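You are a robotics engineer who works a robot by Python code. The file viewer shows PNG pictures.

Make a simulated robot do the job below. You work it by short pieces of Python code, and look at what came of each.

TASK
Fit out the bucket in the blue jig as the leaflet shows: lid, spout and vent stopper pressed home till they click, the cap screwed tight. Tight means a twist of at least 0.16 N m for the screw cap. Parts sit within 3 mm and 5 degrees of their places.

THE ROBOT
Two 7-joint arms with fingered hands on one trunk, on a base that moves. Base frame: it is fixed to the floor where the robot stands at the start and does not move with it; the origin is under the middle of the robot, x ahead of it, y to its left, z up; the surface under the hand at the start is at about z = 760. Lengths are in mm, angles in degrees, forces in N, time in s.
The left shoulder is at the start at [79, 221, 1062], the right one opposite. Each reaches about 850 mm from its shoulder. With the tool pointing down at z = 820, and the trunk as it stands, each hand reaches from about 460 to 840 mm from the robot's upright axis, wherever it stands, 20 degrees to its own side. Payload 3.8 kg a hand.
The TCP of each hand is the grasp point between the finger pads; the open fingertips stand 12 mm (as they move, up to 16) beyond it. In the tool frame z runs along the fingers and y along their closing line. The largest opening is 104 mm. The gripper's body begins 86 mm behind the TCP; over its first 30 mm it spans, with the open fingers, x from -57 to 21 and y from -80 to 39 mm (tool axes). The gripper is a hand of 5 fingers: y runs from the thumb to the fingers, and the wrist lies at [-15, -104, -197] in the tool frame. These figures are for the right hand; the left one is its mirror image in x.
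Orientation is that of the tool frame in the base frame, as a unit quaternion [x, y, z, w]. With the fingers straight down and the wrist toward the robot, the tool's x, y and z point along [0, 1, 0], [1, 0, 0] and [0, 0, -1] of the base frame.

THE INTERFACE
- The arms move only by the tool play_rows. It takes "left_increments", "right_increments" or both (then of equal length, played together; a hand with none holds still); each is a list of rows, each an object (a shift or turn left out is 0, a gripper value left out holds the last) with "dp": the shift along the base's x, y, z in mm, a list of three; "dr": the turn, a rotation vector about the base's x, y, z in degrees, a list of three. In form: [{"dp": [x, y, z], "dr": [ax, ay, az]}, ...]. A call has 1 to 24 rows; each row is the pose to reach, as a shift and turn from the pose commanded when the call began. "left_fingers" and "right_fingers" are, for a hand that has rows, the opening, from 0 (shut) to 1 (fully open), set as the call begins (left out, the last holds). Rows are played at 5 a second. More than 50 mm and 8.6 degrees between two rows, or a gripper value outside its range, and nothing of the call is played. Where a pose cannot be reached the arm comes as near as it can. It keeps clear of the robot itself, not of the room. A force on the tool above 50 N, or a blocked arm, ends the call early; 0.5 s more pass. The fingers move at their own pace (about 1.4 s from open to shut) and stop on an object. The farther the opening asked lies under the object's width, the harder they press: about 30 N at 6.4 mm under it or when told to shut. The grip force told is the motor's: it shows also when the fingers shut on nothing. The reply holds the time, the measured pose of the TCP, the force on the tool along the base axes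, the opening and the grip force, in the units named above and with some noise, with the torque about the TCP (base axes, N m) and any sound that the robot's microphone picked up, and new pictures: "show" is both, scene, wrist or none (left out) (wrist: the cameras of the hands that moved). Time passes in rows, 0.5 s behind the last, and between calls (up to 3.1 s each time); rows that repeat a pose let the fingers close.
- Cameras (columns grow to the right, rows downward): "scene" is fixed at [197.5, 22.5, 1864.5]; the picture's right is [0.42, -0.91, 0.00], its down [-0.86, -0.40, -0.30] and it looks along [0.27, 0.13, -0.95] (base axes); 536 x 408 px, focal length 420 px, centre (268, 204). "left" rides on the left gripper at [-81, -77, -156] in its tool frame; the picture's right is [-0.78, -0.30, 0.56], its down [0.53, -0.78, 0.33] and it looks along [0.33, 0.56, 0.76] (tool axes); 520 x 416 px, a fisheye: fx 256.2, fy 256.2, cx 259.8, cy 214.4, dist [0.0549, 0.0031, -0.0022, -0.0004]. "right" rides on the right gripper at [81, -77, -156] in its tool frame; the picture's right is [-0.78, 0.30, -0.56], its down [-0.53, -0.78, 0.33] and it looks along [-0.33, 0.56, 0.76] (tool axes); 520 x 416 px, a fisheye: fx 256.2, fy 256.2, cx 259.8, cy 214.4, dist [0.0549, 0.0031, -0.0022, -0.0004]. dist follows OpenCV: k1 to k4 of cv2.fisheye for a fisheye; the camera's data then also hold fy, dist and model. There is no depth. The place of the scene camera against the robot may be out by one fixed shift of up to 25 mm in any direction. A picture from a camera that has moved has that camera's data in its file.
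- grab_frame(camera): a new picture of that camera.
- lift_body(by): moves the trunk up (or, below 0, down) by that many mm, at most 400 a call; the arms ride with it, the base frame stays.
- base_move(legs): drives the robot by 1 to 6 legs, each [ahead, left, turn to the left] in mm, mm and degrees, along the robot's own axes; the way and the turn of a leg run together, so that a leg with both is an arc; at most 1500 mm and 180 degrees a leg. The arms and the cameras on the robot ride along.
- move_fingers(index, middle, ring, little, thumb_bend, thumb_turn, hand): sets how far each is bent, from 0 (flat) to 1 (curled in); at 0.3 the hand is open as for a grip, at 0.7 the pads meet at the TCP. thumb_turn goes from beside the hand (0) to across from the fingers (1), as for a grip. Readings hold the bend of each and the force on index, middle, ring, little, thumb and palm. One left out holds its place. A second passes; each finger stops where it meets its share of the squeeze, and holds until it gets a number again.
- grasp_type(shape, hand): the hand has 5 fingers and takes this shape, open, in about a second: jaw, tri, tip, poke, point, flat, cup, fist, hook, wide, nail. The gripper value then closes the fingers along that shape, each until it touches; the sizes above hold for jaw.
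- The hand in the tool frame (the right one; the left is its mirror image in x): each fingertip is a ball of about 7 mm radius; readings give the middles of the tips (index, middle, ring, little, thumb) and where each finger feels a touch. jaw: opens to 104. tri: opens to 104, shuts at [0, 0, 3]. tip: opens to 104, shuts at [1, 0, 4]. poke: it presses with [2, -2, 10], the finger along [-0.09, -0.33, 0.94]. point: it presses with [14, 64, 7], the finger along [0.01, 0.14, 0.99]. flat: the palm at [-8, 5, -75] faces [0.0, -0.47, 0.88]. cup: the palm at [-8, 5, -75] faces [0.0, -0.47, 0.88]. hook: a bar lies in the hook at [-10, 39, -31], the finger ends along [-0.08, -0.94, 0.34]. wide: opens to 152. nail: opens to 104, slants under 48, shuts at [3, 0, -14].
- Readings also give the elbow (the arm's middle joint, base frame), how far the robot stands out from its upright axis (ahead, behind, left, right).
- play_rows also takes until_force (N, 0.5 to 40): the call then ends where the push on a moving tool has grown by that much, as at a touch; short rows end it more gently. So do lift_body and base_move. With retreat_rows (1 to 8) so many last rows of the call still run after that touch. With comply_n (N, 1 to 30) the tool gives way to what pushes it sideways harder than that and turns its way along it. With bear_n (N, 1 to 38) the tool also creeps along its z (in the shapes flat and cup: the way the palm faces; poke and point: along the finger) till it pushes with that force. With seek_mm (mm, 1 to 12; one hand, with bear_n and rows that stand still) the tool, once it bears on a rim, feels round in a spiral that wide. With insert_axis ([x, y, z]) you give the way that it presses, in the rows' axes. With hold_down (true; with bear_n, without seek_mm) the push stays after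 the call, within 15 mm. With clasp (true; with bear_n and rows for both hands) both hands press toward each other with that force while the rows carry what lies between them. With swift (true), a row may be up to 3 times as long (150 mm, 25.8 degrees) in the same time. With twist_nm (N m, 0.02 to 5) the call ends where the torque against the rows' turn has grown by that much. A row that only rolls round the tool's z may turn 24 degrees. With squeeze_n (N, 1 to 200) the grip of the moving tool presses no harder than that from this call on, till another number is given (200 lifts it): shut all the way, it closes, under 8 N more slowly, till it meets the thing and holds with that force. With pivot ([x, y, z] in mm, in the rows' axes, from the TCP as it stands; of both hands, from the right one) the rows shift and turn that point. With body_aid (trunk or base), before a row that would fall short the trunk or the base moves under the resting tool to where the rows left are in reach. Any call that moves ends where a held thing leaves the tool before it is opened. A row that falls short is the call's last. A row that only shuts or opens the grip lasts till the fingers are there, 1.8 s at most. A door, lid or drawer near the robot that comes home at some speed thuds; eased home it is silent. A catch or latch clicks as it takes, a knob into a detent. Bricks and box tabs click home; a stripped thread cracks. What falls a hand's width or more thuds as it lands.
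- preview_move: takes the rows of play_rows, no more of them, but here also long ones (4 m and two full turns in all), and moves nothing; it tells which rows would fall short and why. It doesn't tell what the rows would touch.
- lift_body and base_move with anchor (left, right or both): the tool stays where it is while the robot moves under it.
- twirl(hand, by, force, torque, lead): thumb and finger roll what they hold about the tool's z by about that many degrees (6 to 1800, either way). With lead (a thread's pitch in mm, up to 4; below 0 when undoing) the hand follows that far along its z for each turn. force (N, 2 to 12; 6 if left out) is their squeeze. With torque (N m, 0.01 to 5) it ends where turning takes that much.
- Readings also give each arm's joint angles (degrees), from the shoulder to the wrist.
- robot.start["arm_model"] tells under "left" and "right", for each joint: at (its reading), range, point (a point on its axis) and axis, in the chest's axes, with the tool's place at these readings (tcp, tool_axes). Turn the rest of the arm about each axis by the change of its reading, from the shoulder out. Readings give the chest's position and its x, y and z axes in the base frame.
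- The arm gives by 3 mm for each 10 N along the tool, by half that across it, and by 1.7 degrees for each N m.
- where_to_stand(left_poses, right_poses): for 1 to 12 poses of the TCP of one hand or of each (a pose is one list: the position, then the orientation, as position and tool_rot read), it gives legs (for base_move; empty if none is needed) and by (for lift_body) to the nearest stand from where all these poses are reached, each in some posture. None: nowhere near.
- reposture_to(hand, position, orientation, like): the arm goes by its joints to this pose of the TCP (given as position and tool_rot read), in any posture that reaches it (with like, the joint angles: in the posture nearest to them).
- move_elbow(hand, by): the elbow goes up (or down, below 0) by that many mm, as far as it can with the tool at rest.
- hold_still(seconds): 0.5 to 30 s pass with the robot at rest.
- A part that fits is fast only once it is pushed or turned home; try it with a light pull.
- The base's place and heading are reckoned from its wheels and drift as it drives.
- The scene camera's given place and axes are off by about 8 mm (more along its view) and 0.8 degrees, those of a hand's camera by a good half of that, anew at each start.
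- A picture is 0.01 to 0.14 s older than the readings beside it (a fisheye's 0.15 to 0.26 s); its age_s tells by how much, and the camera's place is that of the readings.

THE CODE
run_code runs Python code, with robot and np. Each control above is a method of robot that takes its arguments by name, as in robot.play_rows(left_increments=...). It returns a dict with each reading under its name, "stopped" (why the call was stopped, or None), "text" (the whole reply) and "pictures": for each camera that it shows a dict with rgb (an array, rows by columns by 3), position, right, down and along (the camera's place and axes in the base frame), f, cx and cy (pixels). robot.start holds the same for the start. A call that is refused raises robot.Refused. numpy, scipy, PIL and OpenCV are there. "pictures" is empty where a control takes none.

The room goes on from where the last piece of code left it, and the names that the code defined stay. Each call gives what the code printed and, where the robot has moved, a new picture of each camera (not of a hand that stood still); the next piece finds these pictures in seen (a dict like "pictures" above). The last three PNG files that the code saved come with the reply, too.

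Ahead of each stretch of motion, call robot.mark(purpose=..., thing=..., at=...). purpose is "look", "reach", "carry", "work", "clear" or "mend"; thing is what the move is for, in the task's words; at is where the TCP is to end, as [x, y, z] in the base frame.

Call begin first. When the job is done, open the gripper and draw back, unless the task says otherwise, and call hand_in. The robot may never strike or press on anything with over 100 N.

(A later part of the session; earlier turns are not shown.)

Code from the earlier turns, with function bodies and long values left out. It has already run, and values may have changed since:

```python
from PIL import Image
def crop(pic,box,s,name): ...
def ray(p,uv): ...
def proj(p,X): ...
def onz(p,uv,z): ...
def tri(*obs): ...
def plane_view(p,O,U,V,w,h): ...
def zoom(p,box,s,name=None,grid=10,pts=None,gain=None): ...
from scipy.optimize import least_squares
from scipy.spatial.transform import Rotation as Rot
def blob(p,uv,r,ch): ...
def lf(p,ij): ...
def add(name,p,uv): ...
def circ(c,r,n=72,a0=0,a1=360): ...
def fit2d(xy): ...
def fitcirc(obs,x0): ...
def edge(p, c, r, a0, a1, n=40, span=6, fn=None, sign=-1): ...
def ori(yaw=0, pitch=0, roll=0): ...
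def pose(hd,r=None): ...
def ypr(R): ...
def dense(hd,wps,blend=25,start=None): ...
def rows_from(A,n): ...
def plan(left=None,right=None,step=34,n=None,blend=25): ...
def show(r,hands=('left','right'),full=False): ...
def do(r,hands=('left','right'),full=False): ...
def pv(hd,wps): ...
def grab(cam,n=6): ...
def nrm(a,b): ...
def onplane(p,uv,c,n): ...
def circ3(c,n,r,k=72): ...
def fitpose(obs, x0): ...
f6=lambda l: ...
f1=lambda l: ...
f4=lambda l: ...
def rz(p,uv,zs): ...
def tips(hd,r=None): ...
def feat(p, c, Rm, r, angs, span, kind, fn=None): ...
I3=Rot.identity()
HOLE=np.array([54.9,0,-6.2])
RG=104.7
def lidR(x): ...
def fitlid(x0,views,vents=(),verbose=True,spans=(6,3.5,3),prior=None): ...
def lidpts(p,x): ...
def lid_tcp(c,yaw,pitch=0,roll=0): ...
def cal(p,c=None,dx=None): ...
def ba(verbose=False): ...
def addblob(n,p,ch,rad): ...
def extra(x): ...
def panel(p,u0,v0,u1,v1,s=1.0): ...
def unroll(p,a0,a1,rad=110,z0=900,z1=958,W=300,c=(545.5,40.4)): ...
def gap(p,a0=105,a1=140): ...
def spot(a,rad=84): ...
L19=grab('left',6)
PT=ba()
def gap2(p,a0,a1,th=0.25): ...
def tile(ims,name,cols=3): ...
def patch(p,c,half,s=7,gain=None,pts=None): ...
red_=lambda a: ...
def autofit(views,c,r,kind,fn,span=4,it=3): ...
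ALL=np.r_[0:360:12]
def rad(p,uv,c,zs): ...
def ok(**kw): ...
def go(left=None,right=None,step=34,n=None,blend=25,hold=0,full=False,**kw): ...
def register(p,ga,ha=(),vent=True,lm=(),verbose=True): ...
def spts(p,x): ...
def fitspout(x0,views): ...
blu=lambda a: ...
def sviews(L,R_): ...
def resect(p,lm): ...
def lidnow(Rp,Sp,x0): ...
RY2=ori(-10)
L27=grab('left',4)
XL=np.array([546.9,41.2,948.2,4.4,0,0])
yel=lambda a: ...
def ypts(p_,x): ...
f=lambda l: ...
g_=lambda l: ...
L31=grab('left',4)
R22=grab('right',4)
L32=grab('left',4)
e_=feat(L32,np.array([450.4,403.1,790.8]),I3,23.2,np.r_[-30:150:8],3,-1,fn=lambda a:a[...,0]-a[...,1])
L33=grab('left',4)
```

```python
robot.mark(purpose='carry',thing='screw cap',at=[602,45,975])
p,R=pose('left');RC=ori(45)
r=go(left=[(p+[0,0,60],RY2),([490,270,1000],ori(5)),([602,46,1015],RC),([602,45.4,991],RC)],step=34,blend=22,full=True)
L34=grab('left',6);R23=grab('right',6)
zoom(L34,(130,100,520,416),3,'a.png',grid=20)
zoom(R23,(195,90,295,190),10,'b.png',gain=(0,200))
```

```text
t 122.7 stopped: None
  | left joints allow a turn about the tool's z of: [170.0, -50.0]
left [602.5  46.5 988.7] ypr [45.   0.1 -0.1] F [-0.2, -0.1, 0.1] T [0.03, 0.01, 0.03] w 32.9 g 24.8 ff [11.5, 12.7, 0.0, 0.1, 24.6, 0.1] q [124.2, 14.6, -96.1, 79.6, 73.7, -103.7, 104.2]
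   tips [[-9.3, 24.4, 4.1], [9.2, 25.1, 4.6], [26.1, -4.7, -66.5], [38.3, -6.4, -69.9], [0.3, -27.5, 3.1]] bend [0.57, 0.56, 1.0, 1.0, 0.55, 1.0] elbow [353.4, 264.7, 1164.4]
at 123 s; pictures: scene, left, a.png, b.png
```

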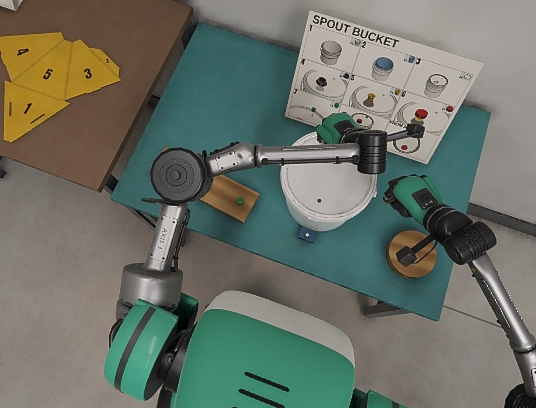

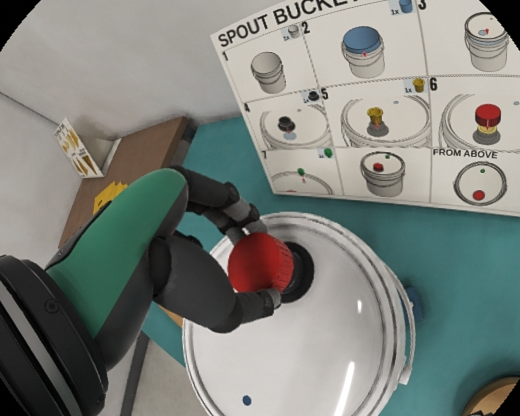

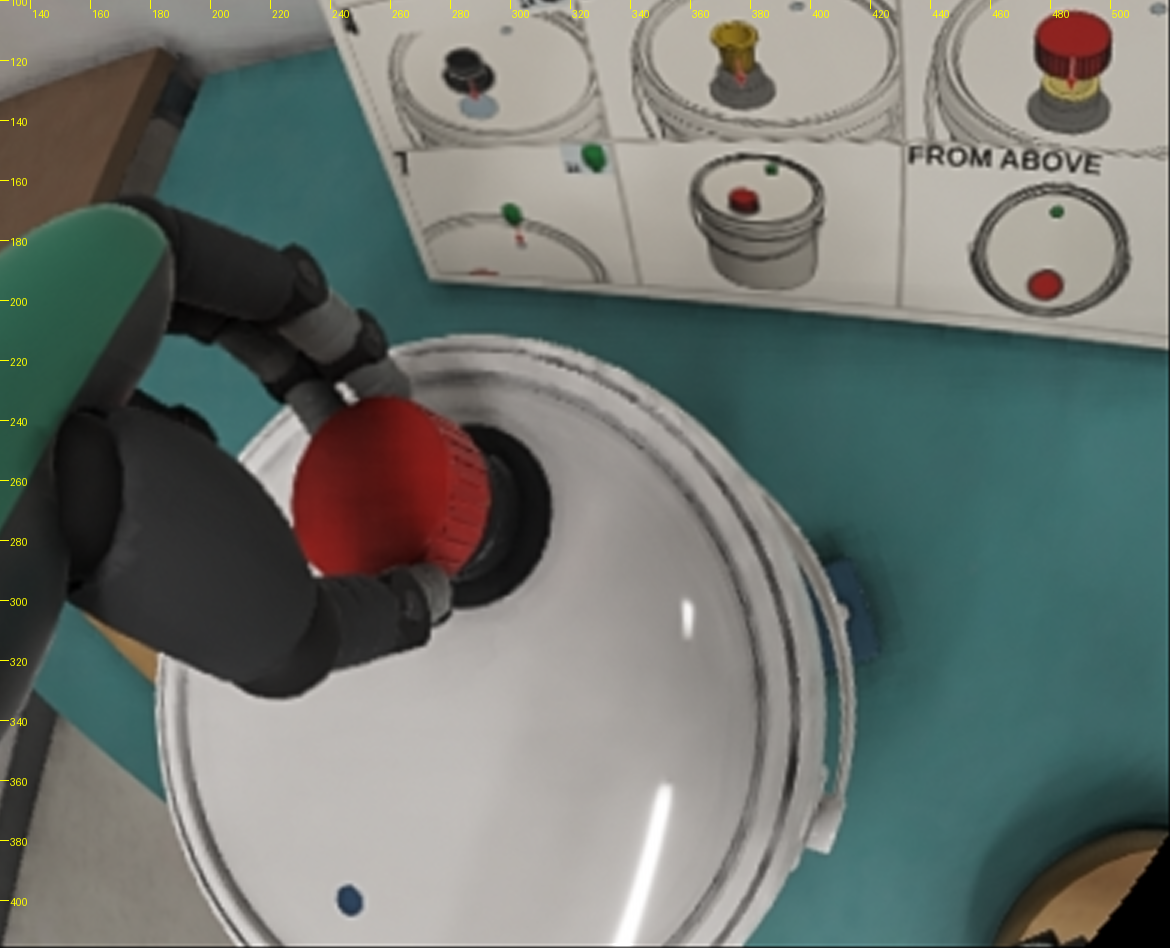

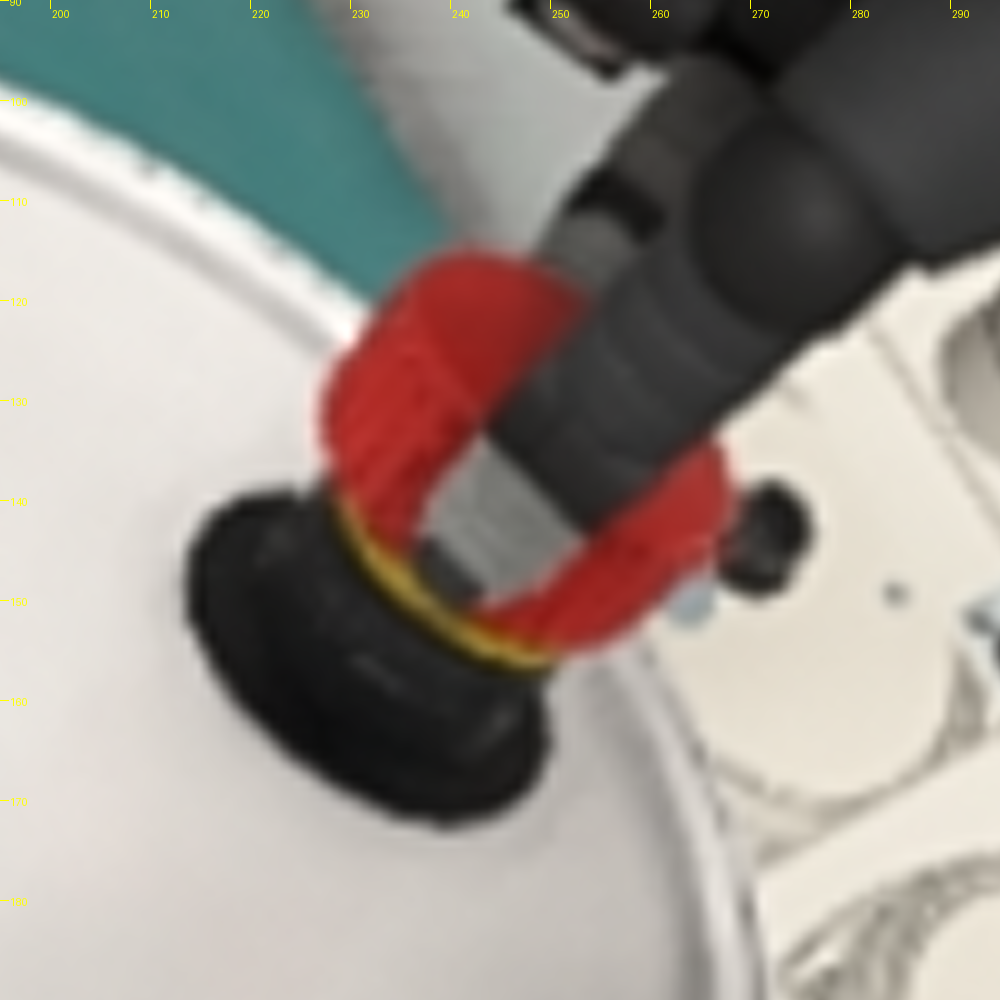

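```python
FC=np.array([602.05,45.4,944.4])
def register2(p,ga,fa,lm=()):
    p['dx']=np.zeros(6)
    pts=[(PT[n],blob(p,blob(p,proj(cal(p),PT[n])[0],rad,ch),rad,ch)) for n,ch,rad in lm]
    for it in range(2):
        ob=[(feat(p,XL[:3],I3,RG,ga,3.5,'valley'),XL[:3],RG,0.5),(feat(p,FC,I3,27.13,fa,3,1,fn=blu),FC,27.13,1.0)]
        def res(d):
            q=cal(p,dx=d);out=[d/[1.2,1.2,1.2,.25,.25,.25]*0.3]
            for uv,c,r_,w_ in ob: out.append(w_*(np.hypot(*(onz(q,uv,c[2])[:,:2]-c[:2]).T)-r_))
            for X,uv in pts: out.append(proj(q,X)[0]-uv)
            return np.concatenate(out)
        s=least_squares(res,p['dx'],loss='cauchy',f_scale=0.4);p['dx']=s.x
    print('dx',s.x,'mad',np.median(np.abs(s.fun[6:])).round(2),'pts',s.fun[len(s.fun)-2*len(pts):].round(1))
register2(L34,np.r_[-130:25:4,170:200:4],np.r_[-110:10:6],[('rfin','r',7),('gtop','g',4),('g7i','g',6)])
register2(R23,np.r_[60:340:5],np.r_[130:330:8],[('bolt','w',6)])
rd=lambda a:a[...,0]-a[...,1]
def fitcap(x0,views,H=19.5):
    x=np.array(x0,float)
    for it in range(3):
        n_=nrm(*x[3:]);Rm=Rot.from_rotvec(np.cross([0,0,1],n_));ob=[]
        for p,rr,hh,an in views:
            uv=feat(p,x[:3]+hh*n_,Rm,rr,an,4 if it==0 else 2.5,-1,fn=rd)
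            if len(uv): ob.append((p,uv,rr,hh))
        x,e=fitpose(ob,x)
    print('cap',x,'e',round(e,2),'foot',x[:3]-H*nrm(*x[3:]),[len(o[1]) for o in ob]);return x
# size of the cap from its place on the board
print('top',autofit([(L32,np.r_[-20:130:8]),(L19,np.r_[-10:120:8]),(L27,np.r_[-60:60:8])],[450.4,403.1,790.8],23.4,-1,rd,3))
p,R=pose('left')
xk=fitcap([p[0]-1,p[1]-1,p[2]+2.4,0,0],[(L34,23.4,0,np.r_[20:165:6]),(L34,23.5,-19.5,np.r_[-115:-10:6]),(R23,23.4,0,np.r_[75:130:6,-45:-20:5]),(R23,23.5,-19.5,np.r_[135:200:6,245:305:6])])
def cpts(p_,x):
    n_=nrm(*x[3:]);return [proj(cal(p_),circ3(x[:3]+h_*n_,n_,r_,36)) for r_,h_ in [(23.4,0),(23.5,-19.5)]]+[proj(cal(p_),circ(FC,27.13,36)),proj(cal(p_),circ([602,45.4,967],18.8,36))]
zoom(L34,(220,215,325,315),9,'a.png',pts=cpts(L34,xk),gain=(0,200))
zoom(R23,(205,105,280,180),12,'b.png',pts=cpts(R23,xk),gain=(0,200))
```

```text
dx [-0.85 -0.74 -2.05  0.1  -0.23  0.12] mad 0.09 pts [-0.1 -0.   0.   0.1 -0.2 -0.3]
dx [ 0.1   0.89  0.84  0.22 -0.06 -0.1 ] mad 0.09 pts [-0.1 -0.2]
top (array([451.82, 404.53, 789.62,  22.7 ]), np.float64(0.7), [19, 17, 15])
cap [600.81  46.14 991.69  -0.11  -0.56] e 0.4 foot [600.85  46.33 972.19] [25, 18, 15, 21]
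at 123 s; pictures: a.png, b.png
```

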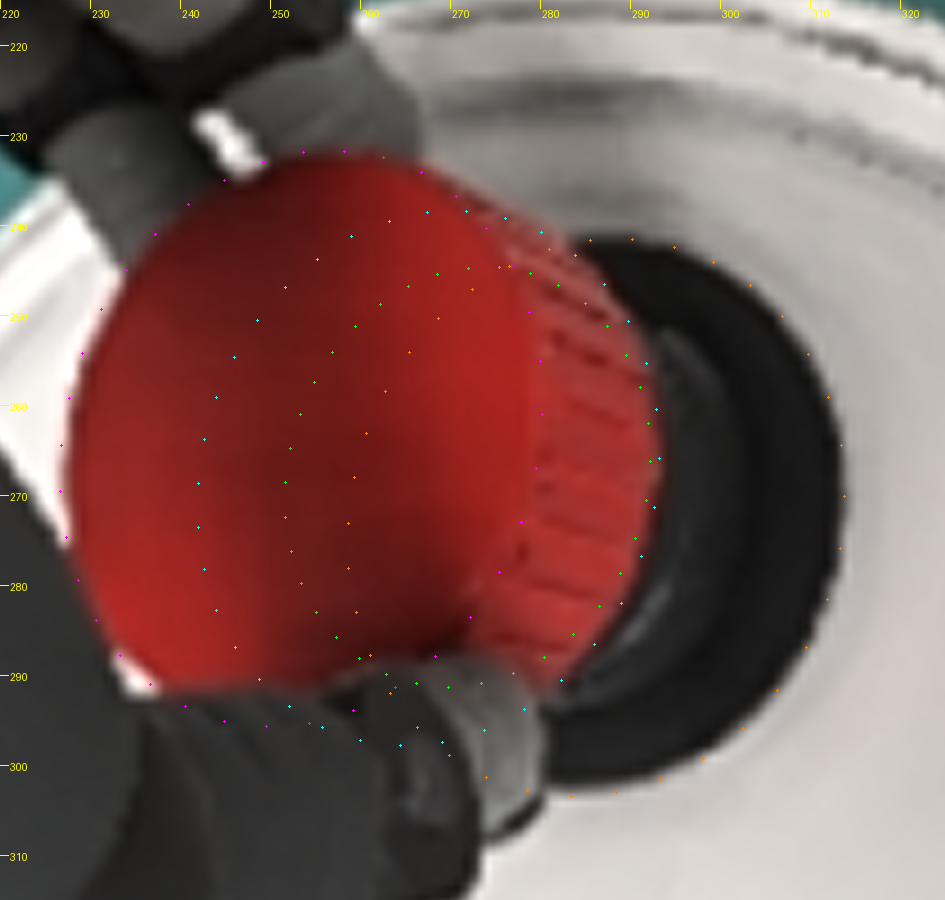

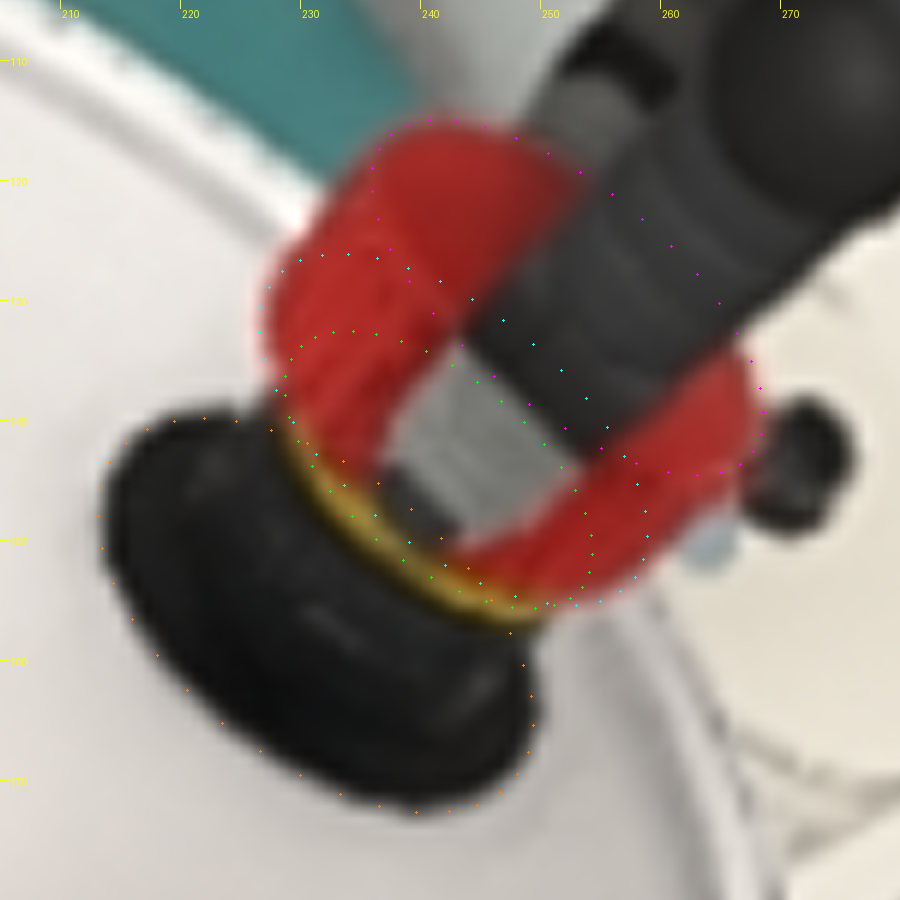

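```python
rows=[{'dp':[1.2*f_,-0.9*f_,-z]} for f_,z in [(1,1),(1,3),(1,6),(1,9),(1,12),(1,15),(1,17),(1,19),(1,21),(1,23),(1,25)]]
r=do(robot.play_rows(left_increments=rows,until_force=4),['left'],True)
L35=grab('left',4);R24=grab('right',4)
def capnow(L,R_,yaw=45):
    register2(L,np.r_[-130:25:4,170:200:4]+yaw-45,np.r_[-110:10:6]+yaw-45,[('gtop','g',4)] if yaw>-30 else [])
    register2(R_,np.r_[60:340:5],np.r_[150:300:8],[('bolt','w',6)])
    p,R=pose('left')
    return fitcap([602,45.4,p[2]+2.8,0,0],[(L,23.4,0,np.r_[20:165:6]+yaw-45),(L,23.5,-19.5,np.r_[-115:-10:6]+yaw-45),(R_,23.4,0,np.r_[75:130:6,-45:-20:5]),(R_,23.5,-19.5,np.r_[135:200:6,245:305:6])])
xk=capnow(L35,R24)
zoom(L35,(220,215,325,315),9,'a.png',pts=cpts(L35,xk),gain=(0,200))
zoom(R24,(205,105,280,180),12,'b.png',pts=cpts(R24,xk),gain=(0,200))
```

```text
t 125.0 stopped: stopped in row 9 (left hand): the force on the tool changed by as much as was asked; the commanded pose now lies on the row's line, as far along as the tool got
  | left joints allow a turn about the tool's z of: [170.0, -50.0]
  | stopped in row 9 (left hand): the force on the tool changed by as much as was asked; the commanded pose now lies on the row's line, as far along as the tool got
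left [604.9  44.  974.4] ypr [45.3 -0.2 -0.3] F [-0.1, -1.1, 1.7] T [0.03, -0.03, -0.03] w 32.9 g 25.3 ff [11.2, 13.3, 0.0, 0.1, 25.2, 0.1] q [122.7, 14.4, -96.6, 80.0, 72.4, -103.0, 105.5]
   tips [[-10.8, 23.0, 4.4], [9.2, 25.1, 4.6], [26.1, -4.7, -66.5], [38.3, -6.4, -69.9], [0.3, -27.5, 3.1]] bend [0.57, 0.56, 1.0, 1.0, 0.55, 1.0] elbow [354.6, 265.0, 1154.4]
dx [-1.    0.87 -1.81 -0.06  0.05  0.15] mad 0.11 pts [-0.  -0.1]
dx [-0.41  1.29  0.21  0.11 -0.1  -0.05] mad 0.1 pts [ 0.1 -0.2]
cap [602.28  45.18 976.65  -0.27  -0.93] e 0.36 foot [602.37  45.5  957.16] [25, 18, 15, 21]
at 125 s; pictures: scene, left, a.png, b.png
```

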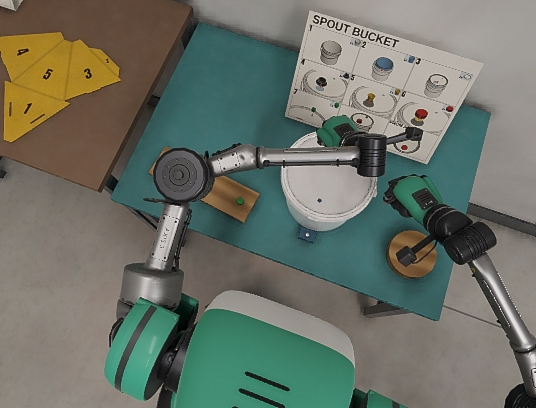

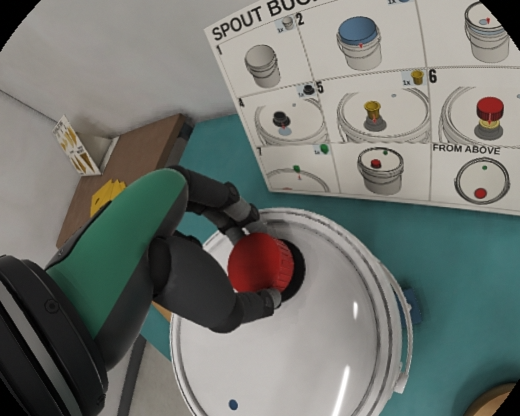

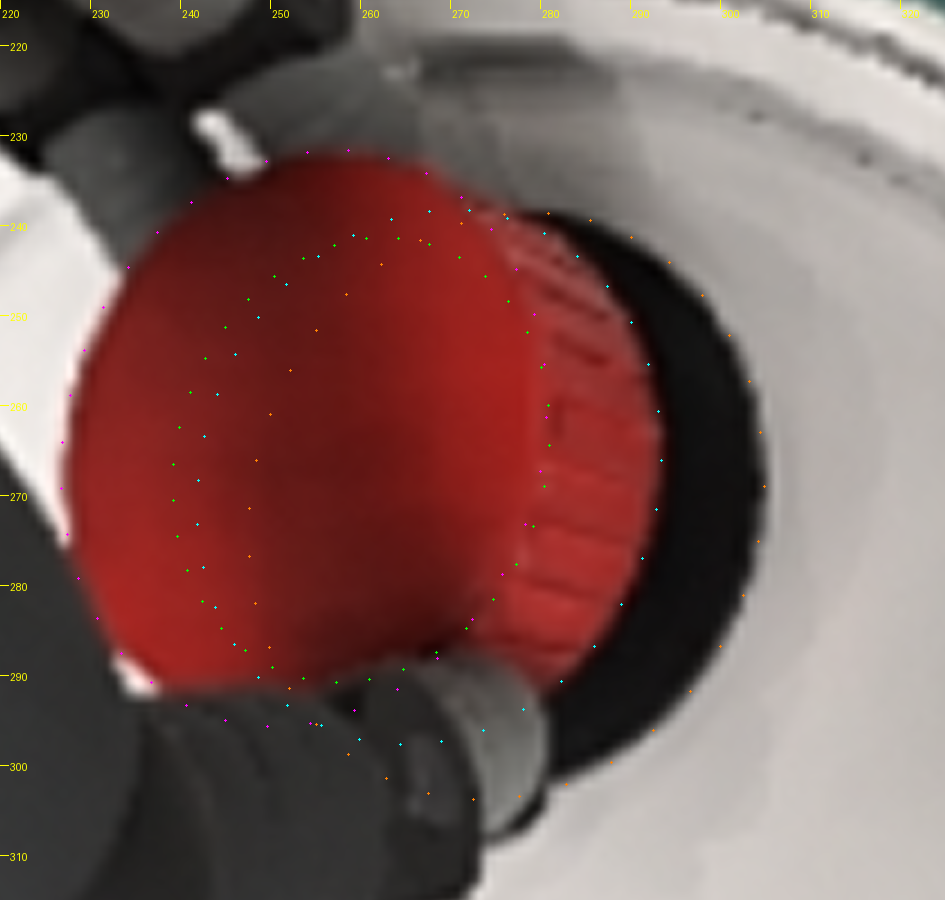

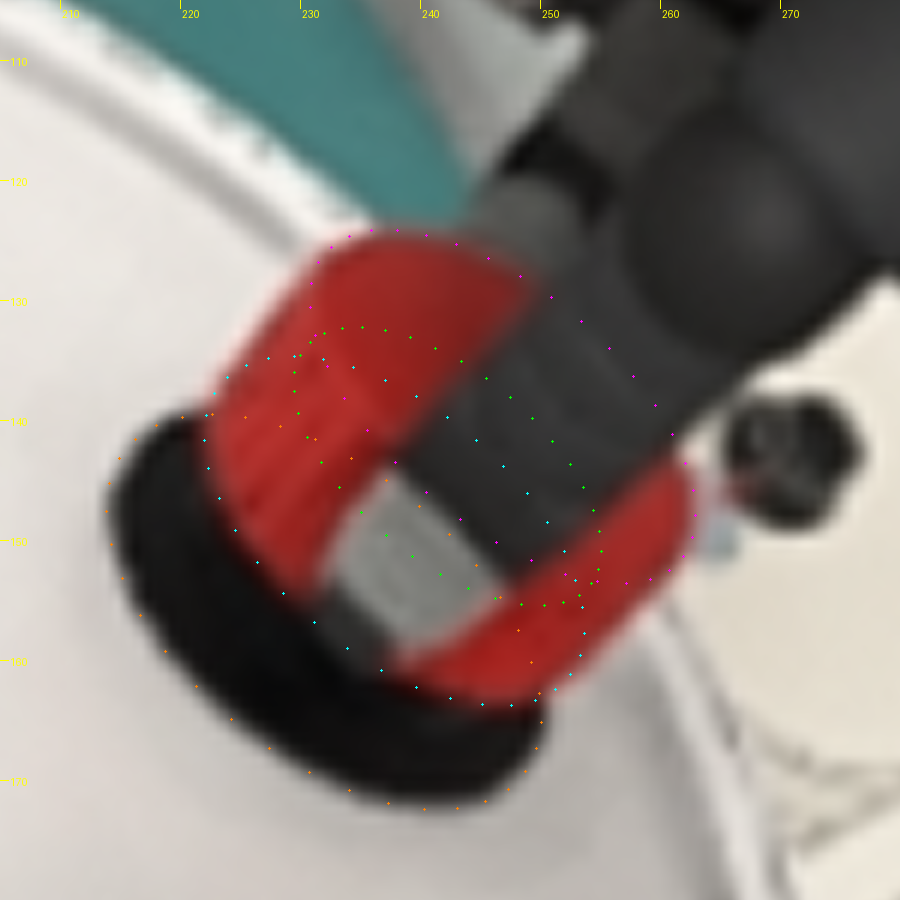

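```python
robot.mark(purpose='work',thing='screw cap',at=[603,45,972])
def turn_rows(deg,step=15):
    n=int(np.ceil(abs(deg)/step));p,R=pose('left');ax=R.apply([0,0,1]);ax=(ax+np.array([0,0,-1]))/2;ax/=np.linalg.norm(ax)
    t=np.arange(1,n+2)/(n+1);s=0.75*t+0.25*(0.5-0.5*np.cos(np.pi*t))
    return [{'dr':(ax*deg*k).round(3).tolist()} for k in s]
rows=turn_rows(160,14)
assert ok(left_increments=rows)
r=do(robot.play_rows(left_increments=rows,bear_n=6,twist_nm=0.22),['left'],True)
L36=grab('left',4);R25=grab('right',4);S17=grab('scene',4)
zoom(L36,(130,130,430,416),3.5,'a.png',grid=20)
zoom(R25,(60,60,300,300),4,'b.png',grid=20)
```

```text
t 128.1 stopped: None
  | left joints allow a turn about the tool's z of: [10.0, -210.0]
left [604.5  43.  973. ] ypr [-114.4    0.2    0.2] F [-2.5, 0.5, 6.5] T [-0.06, 0.05, 0.03] w 33.7 g 24.9 ff [13.8, 13.3, 0.0, 0.0, 25.2, 0.0] q [106.4, 13.2, -69.6, 43.5, 113.6, -100.1, -76.9]
   tips [[-7.9, 23.1, 3.8], [8.6, 25.1, 3.4], [26.1, -4.7, -66.5], [38.3, -6.4, -69.9], [-1.3, -29.2, 2.9]] bend [0.57, 0.57, 1.0, 1.0, 0.55, 1.0] elbow [369.3, 259.1, 1088.4]
at 128 s; pictures: scene, left, a.png, b.png
```

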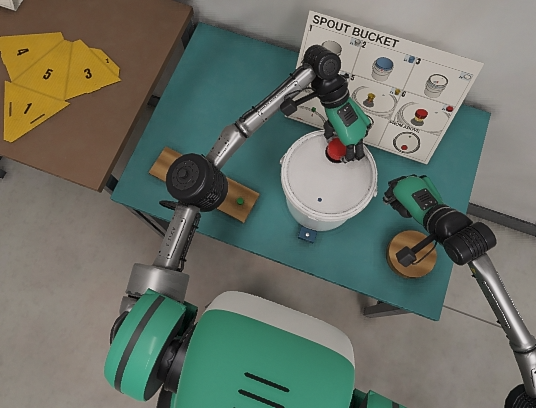

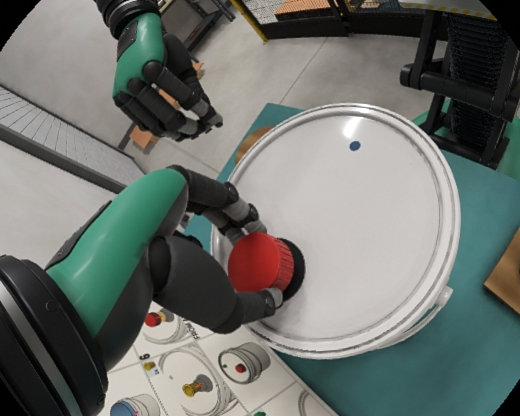

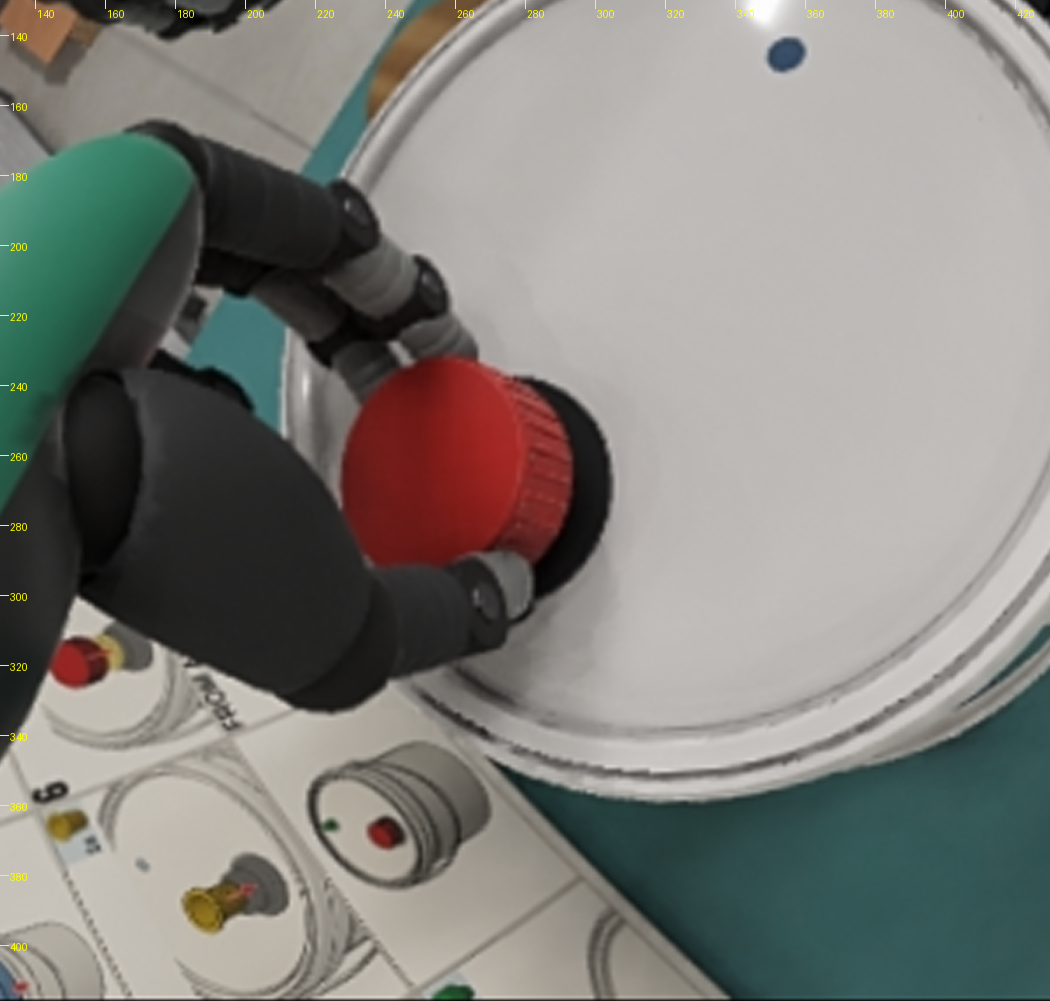

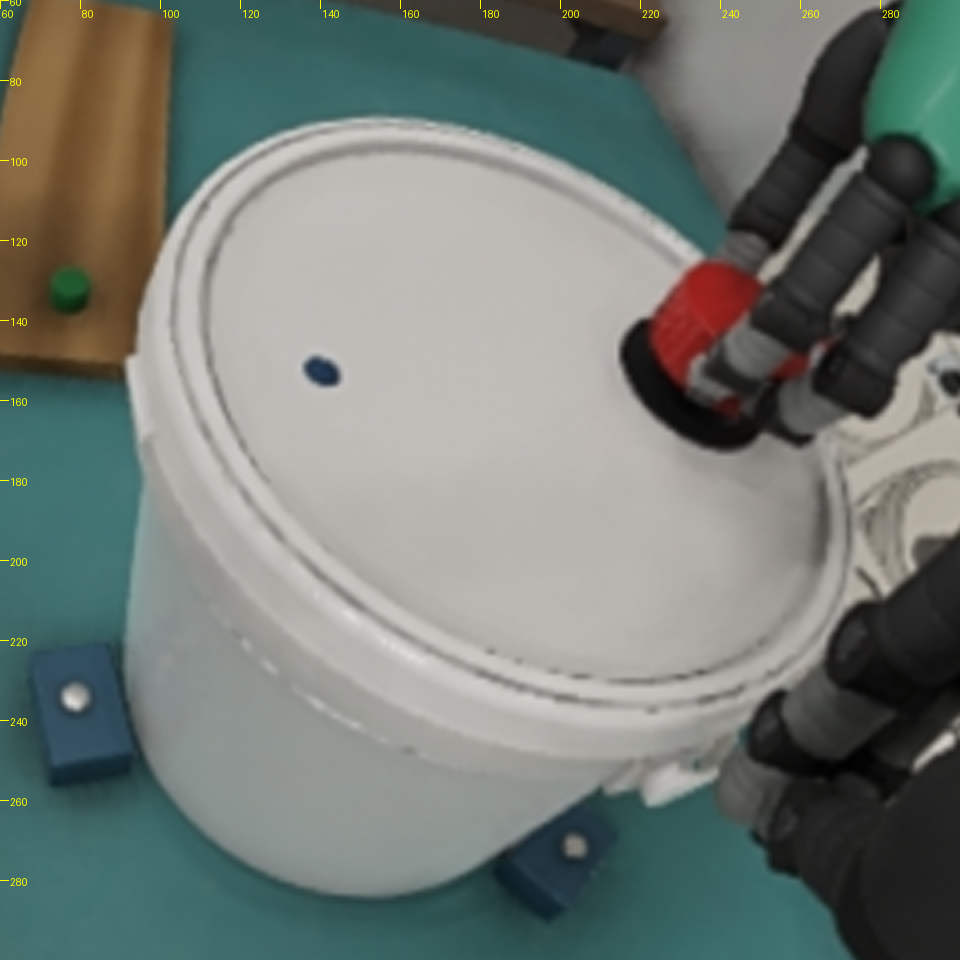

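```python
RLM=[('bolt','w',6),('bolt3','w',5),('greenR','g',8)]
xn=lidnow(R25,S17,XL+[2,0,0,0,0,0]);print('hole',xn[:3]+lidR(xn).apply(HOLE))
def rel(L,yaw):
    # cap over flange from the left camera alone, taking both as coaxial
    L['dx']=np.zeros(6);q=cal(L);p,R=L['tcp'];x=np.array([p[0],p[1],944.4,p[2]+2.5])
    for it in range(3):
        a=feat(L,np.r_[x[:2],x[2]],I3,27.13,np.r_[-100:-5:5]+yaw-45,5 if it==0 else 2.5,1,fn=blu)
        b=feat(L,np.r_[x[:2],x[3]],I3,23.4,np.r_[20:165:6]+yaw-45,4 if it==0 else 2.5,-1,fn=rd)
        c=feat(L,np.r_[x[:2],x[3]-19.5],I3,23.5,np.r_[-115:-10:6]+yaw-45,4 if it==0 else 2.5,-1,fn=rd)
        def res(x): return np.concatenate([np.hypot(*(onz(q,uv,z)[:,:2]-x[:2]).T)-r_ for uv,z,r_ in [(a,x[2],27.13),(b,x[3],23.4),(c,x[3]-19.5,23.5)]]+[[(x[2]-944.4)*0.5]])
        x=least_squares(res,x,loss='cauchy',f_scale=0.5).x
    print('axis',x[:2],'cap top over flange',(x[3]-x[2]).round(2),'cap in tool',R.inv().apply(np.r_[x[:2],x[3]]-p));return x
rel(L35,45);rel(L36,-114.4)
```

```text
dx [ 0.7  -0.15  0.2   0.21 -0.13 -0.08] [ 0.1  0.1 -0.1  0.   0.  -0.2]
lid [548.58  40.99 949.93   4.21   0.21   0.54] n [41, 32] mad 0.28
hole [603.31  45.08 943.52]
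axis [603.61  45.55] cap top over flange 32.69 cap in tool [ 1.99  0.2  -2.96]
axis [602.93  47.41] cap top over flange 31.55 cap in tool [-3.24 -3.38 -2.93]
at 128 s; pictures: none, as the robot has not moved
```

```python
def stroke(y0=55,y1=-120,shift=(0,0,2),step=15,bear=6,tw=0.22):
    p,R=pose('left');d=y0-ypr(R)[0];n=int(np.ceil(d/20))
    t=np.arange(1,n+2)/(n+1);s=0.75*t+0.25*(0.5-0.5*np.cos(np.pi*t))
    rows=[{'dp':[0,0,shift[2]]}]*2+[{'dp':[shift[0]*k,shift[1]*k,shift[2]],'dr':[0,0,d*k]} for k in s]
    assert ok(left_increments=rows)
    r=do(robot.play_rows(left_increments=rows,left_fingers=0.56),['left'])
    assert not r['stopped']
    r=do(robot.play_rows(left_increments=[{'dp':[0,0,0]}]*5,left_fingers=0.0),['left'])
    assert r['left_grip_force']>15 or 28<r['left_gripper_width']<42
    rows=turn_rows(y0-y1,step)
    assert ok(left_increments=rows)
    r=do(robot.play_rows(left_increments=rows,bear_n=bear,twist_nm=tw),['left'],True)
    return r
r=stroke(shift=(-2,0.5,2))
L37=grab('left',4);R26=grab('right',4);S18=grab('scene',4)
rel(L37,ypr(pose('left')[1])[0]);xn=lidnow(R26,S18,XL)
```

```text
t 130.9 stopped: None
  | left joints allow a turn about the tool's z of: [180.0, -40.0]
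left [603.7  45.6 971.4] ypr [54.8  0.2  0.2] F [0.6, 0.1, -0.5] T [0.0, 0.0, 0.01] w 58.9 g 0.0 ff [0.1, 0.1, 0.0, 0.0, 0.0, 0.0] q [121.0, 11.2, -95.6, 74.9, 73.1, -108.3, 111.7]
t 132.9 stopped: None
  | left joints allow a turn about the tool's z of: [180.0, -40.0]
left [603.6  46.1 971.4] ypr [54.5  0.2  0.2] F [0.9, 1.1, 0.1] T [0.03, -0.02, 0.0] w 35.4 g 24.7 ff [12.4, 11.2, 0.0, 0.0, 23.9, 0.0] q [121.0, 11.2, -95.6, 75.0, 73.0, -108.3, 111.5]
t 136.0 stopped: None
  | left joints allow a turn about the tool's z of: [10.0, -220.0]
left [604.1  44.5 969.2] ypr [-120.     0.2    0.7] F [1.1, -1.9, 5.4] T [0.02, 0.01, 0.03] w 35.5 g 24.8 ff [12.9, 13.0, 0.0, 0.0, 24.1, 0.0] q [106.4, 10.3, -68.9, 38.7, 112.6, -103.6, -83.7]
   tips [[-9.2, 27.3, 4.3], [10.1, 24.8, 2.5], [25.5, -4.8, -66.7], [36.8, -4.4, -70.5], [0.8, -26.9, 3.0]] bend [0.55, 0.56, 1.0, 1.0, 0.58, 1.0] elbow [368.7, 245.8, 1085.2]
axis [599.91  46.58] cap top over flange 29.89 cap in tool [-4.61  0.28 -4.44]
dx [ 0.94  0.38 -0.51  0.14 -0.11 -0.13] [ 0.2  0.1 -0.2 -0.   0.1 -0.1]
lid [546.18  39.86 949.34   4.04  -0.09   0.36] n [43, 32] mad 0.18
at 136 s; pictures: scene, left
```

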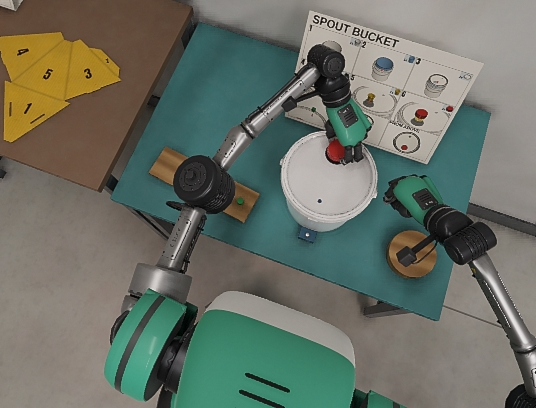

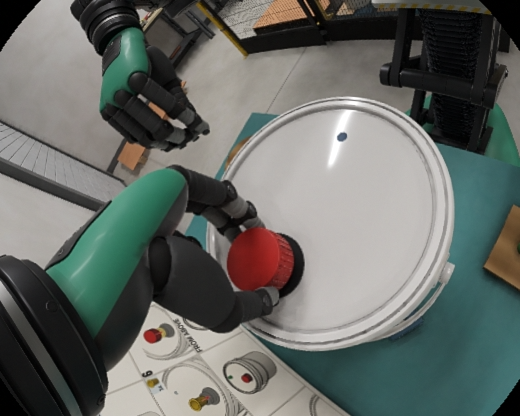

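```python
r=stroke(shift=(0,0.3,3),step=12,tw=0.2)
L38=grab('left',4);R27=grab('right',4);S19=grab('scene',4)
rel(L38,ypr(pose('left')[1])[0]);xn=lidnow(R27,S19,XL)
```

```text
t 139.0 stopped: None
  | left joints allow a turn about the tool's z of: [180.0, -50.0]
left [602.3  46.4 968.9] ypr [54.7  0.1 -0.3] F [-0.8, -0.1, 0.1] T [0.01, -0.03, 0.0] w 58.4 g 0.1 ff [0.0, 0.0, 0.0, 0.0, 0.0, 0.0] q [119.7, 11.6, -95.0, 75.7, 71.7, -108.4, 112.2]
t 141.2 stopped: None
  | left joints allow a turn about the tool's z of: [180.0, -50.0]
left [602.7  46.1 969.1] ypr [54.5  0.2 -0.2] F [0.2, 0.4, 0.3] T [-0.02, 0.0, -0.03] w 35.3 g 25.3 ff [11.1, 10.2, 0.1, 0.0, 22.7, 0.0] q [119.7, 11.6, -94.9, 75.7, 71.7, -108.3, 112.0]
t 144.9 stopped: None
  | left joints allow a turn about the tool's z of: [10.0, -220.0]
left [602.3  45.9 966.6] ypr [-120.2   -0.2    0.5] F [2.4, -0.7, 6.1] T [0.02, 0.0, 0.03] w 35.3 g 24.9 ff [13.1, 13.4, 0.1, 0.1, 25.2, 0.0] q [105.6, 10.5, -68.8, 38.9, 112.5, -103.5, -84.0]
   tips [[-10.0, 25.2, 4.4], [9.0, 26.7, 3.2], [24.8, -3.6, -64.2], [37.2, -4.4, -70.7], [-0.9, -27.3, 3.4]] bend [0.56, 0.56, 1.0, 1.0, 0.55, 1.0] elbow [370.9, 247.9, 1088.9]
axis [601.22  47.42] cap top over flange 28.23 cap in tool [-1.64 -0.74 -5.87]
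dx [ 0.97  0.33 -0.51  0.15 -0.11 -0.14] [ 0.2  0.1 -0.2 -0.   0.1 -0.1]
lid [546.39  40.78 949.45   4.29  -0.16   0.37] n [43, 32] mad 0.18
at 145 s; pictures: scene
```

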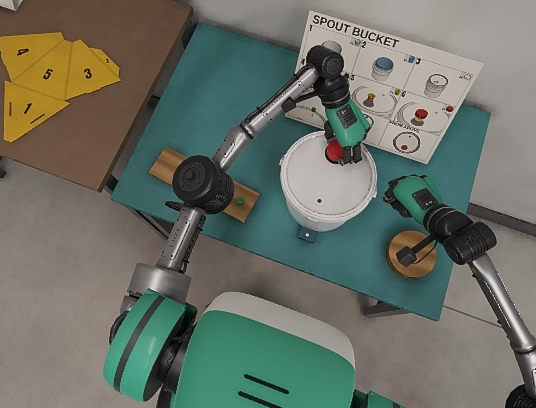

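```python
r=stroke(shift=(0,0,4),step=10,tw=0.2,bear=8)
L39=grab('left',4);R28=grab('right',4);S20=grab('scene',4)
rel(L39,ypr(pose('left')[1])[0]);xn=lidnow(R28,S20,XL)
```

```text
t 148.4 stopped: None
  | left joints allow a turn about the tool's z of: [180.0, -50.0]
left [601.9  45.9 966.4] ypr [54.8 -0.2  0.2] F [0.2, 0.4, -0.1] T [-0.02, 0.02, 0.01] w 58.0 g 0.2 ff [0.0, 0.0, 0.1, 0.1, 0.1, 0.1] q [119.9, 11.2, -94.9, 75.2, 71.7, -108.9, 112.0]
t 151.2 stopped: None
  | left joints allow a turn about the tool's z of: [180.0, -50.0]
left [602.1  45.1 966.3] ypr [54.8 -0.   0.3] F [-0.5, -0.6, -0.8] T [-0.07, -0.01, 0.01] w 36.3 g 25.0 ff [10.1, 11.7, 0.0, 0.0, 22.4, 0.1] q [119.9, 11.3, -94.8, 75.3, 71.7, -108.9, 111.9]
t 155.5 stopped: None
  | left joints allow a turn about the tool's z of: [10.0, -220.0]
left [601.8  46.2 963.7] ypr [-120.    -0.1    0.6] F [-1.3, 1.5, 7.3] T [-0.01, -0.01, 0.06] w 36.1 g 25.1 ff [11.5, 13.2, 0.0, 0.1, 25.5, 0.1] q [105.5, 11.3, -68.7, 40.4, 112.4, -103.3, -83.3]
   tips [[-9.5, 25.0, 2.9], [9.9, 26.1, 3.0], [24.1, -4.1, -65.7], [36.8, -5.1, -71.3], [-1.0, -27.2, 3.0]] bend [0.57, 0.56, 1.0, 1.0, 0.55, 1.0] elbow [369.1, 253.5, 1083.9]
axis [600.18  48.02] cap top over flange 27.06 cap in tool [-2.23 -0.76 -7.62]
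dx [ 0.83  0.21 -0.13  0.2  -0.11 -0.18] [ 0.1  0.  -0.1  0.   0.1 -0.1]
lid [546.27  41.74 949.89   4.37  -0.09   0.26] n [47, 32] mad 0.13
at 155 s; pictures: scene, left
```

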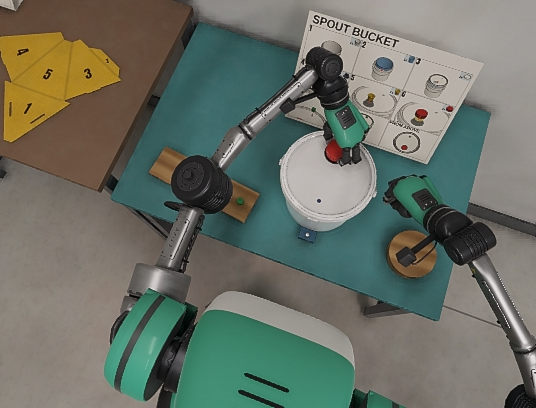

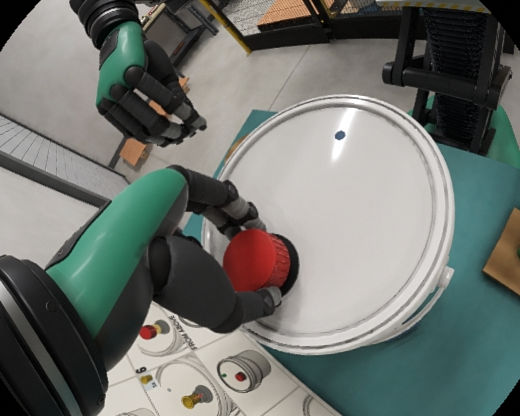

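```python
r=stroke(shift=(0,-0.8,7.5),step=8,tw=0.2,bear=8)
L40=grab('left',4);R29=grab('right',4);S21=grab('scene',4)
rel(L40,ypr(pose('left')[1])[0]);xn=lidnow(R29,S21,XL)
```

```text
t 158.3 stopped: None
  | left joints allow a turn about the tool's z of: [180.0, -50.0]
left [602.2  44.2 966.8] ypr [55.  -0.  -0.1] F [0.1, 0.5, 0.6] T [-0.01, 0.04, -0.01] w 57.4 g 0.1 ff [0.0, 0.0, 0.0, 0.0, 0.0, 0.0] q [119.2, 11.5, -94.3, 75.7, 71.0, -109.1, 112.6]
t 160.2 stopped: None
  | left joints allow a turn about the tool's z of: [180.0, -50.0]
left [602.2  45.8 966.4] ypr [55.  0.  0.] F [0.5, 0.2, 0.4] T [0.0, 0.01, -0.03] w 36.2 g 23.3 ff [10.3, 10.1, 0.0, 0.1, 20.5, 0.0] q [119.1, 11.5, -94.2, 75.7, 70.9, -109.1, 112.3]
t 162.2 stopped: stopped in row 7 (left hand): the torque grew by the amount asked; the commanded pose is now the measured one
  | left joints allow a turn about the tool's z of: [140.0, -90.0]
  | stopped in row 7 (left hand): the torque grew by the amount asked; the commanded pose is now the measured one
left [603.9  47.  965.2] ypr [14.3 -0.3 -0. ] F [-0.2, 1.5, 1.6] T [-0.01, 0.0, 0.15] w 35.6 g 25.0 ff [12.8, 13.0, 0.0, 0.0, 22.7, 0.1] q [117.4, 26.7, -90.7, 93.5, 65.7, -88.6, 80.5]
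   tips [[-8.4, 26.6, 3.5], [8.4, 24.8, 3.8], [25.0, -3.9, -66.8], [36.2, -4.9, -69.7], [-1.6, -27.1, 2.8]] bend [0.54, 0.56, 1.0, 1.0, 0.55, 1.0] elbow [344.0, 324.9, 1128.4]
axis [604.65  43.78] cap top over flange 26.76 cap in tool [-3.31 -0.04 -5.93]
dx [ 0.62  0.96  0.04  0.19 -0.1  -0.06] [ 0.1 -0.1 -0.   0.  -0.   0.1]
lid [549.61  40.19 948.88   4.02  -0.23   0.64] n [39, 32] mad 0.22
at 162 s; pictures: scene, left
```

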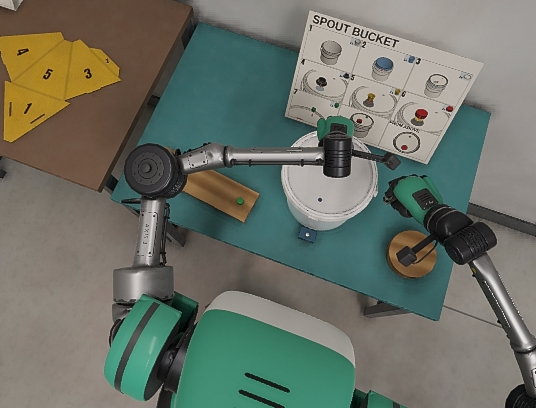

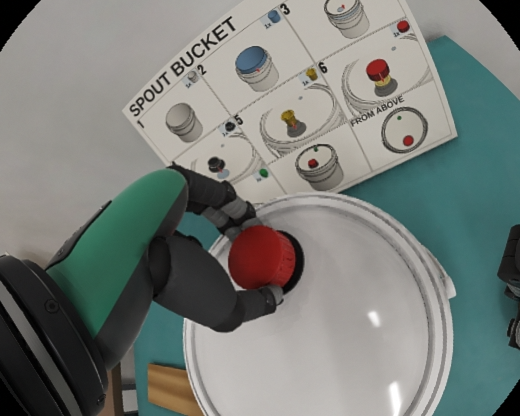

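```python
rows=[{'dr':[0,0,-a]} for a in (2,4,6,8,10,12,14,16)]
r=do(robot.play_rows(left_increments=rows,bear_n=10,twist_nm=0.11),['left'],True)
L41=grab('left',4);R30=grab('right',4);S22=grab('scene',4)
rel(L41,ypr(pose('left')[1])[0]);xn=lidnow(R30,S22,XL+[2,0,0,0,0,0])
Image.fromarray(np.hstack([zoom(L40,(215,215,315,315),6),zoom(L41,(215,215,315,315),6)])).save('a.png')
```

```text
t 165.7 stopped: stopped in row 8 (left hand): the torque grew by the amount asked; the commanded pose is now the measured one
  | left joints allow a turn about the tool's z of: [130.0, -100.0]
  | stopped in row 8 (left hand): the torque grew by the amount asked; the commanded pose is now the measured one
left [604.4  45.6 965.5] ypr [ 0.8 -0.9 -0.1] F [-1.3, -1.3, 1.7] T [0.03, 0.08, 0.19] w 35.6 g 24.8 ff [11.2, 12.3, 0.1, 0.1, 22.0, 0.0] q [115.6, 31.0, -88.8, 96.3, 66.1, -80.9, 67.7]
   tips [[-8.9, 26.7, 4.2], [9.3, 25.7, 4.5], [25.0, -3.9, -66.8], [36.2, -4.9, -69.7], [1.6, -27.0, 3.2]] bend [0.55, 0.56, 1.0, 1.0, 0.56, 1.0] elbow [339.9, 348.2, 1119.3]
axis [605.55  44.95] cap top over flange 26.71 cap in tool [-0.67  1.23 -5.85]
dx [ 0.64  0.44  0.03  0.17 -0.12 -0.07] [ 0.1 -0.  -0.1 -0.   0.  -0. ]
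lid [549.38  40.29 949.28   3.7   -0.08   0.33] n [39, 32] mad 0.21
at 166 s; pictures: scene, left, a.png
```

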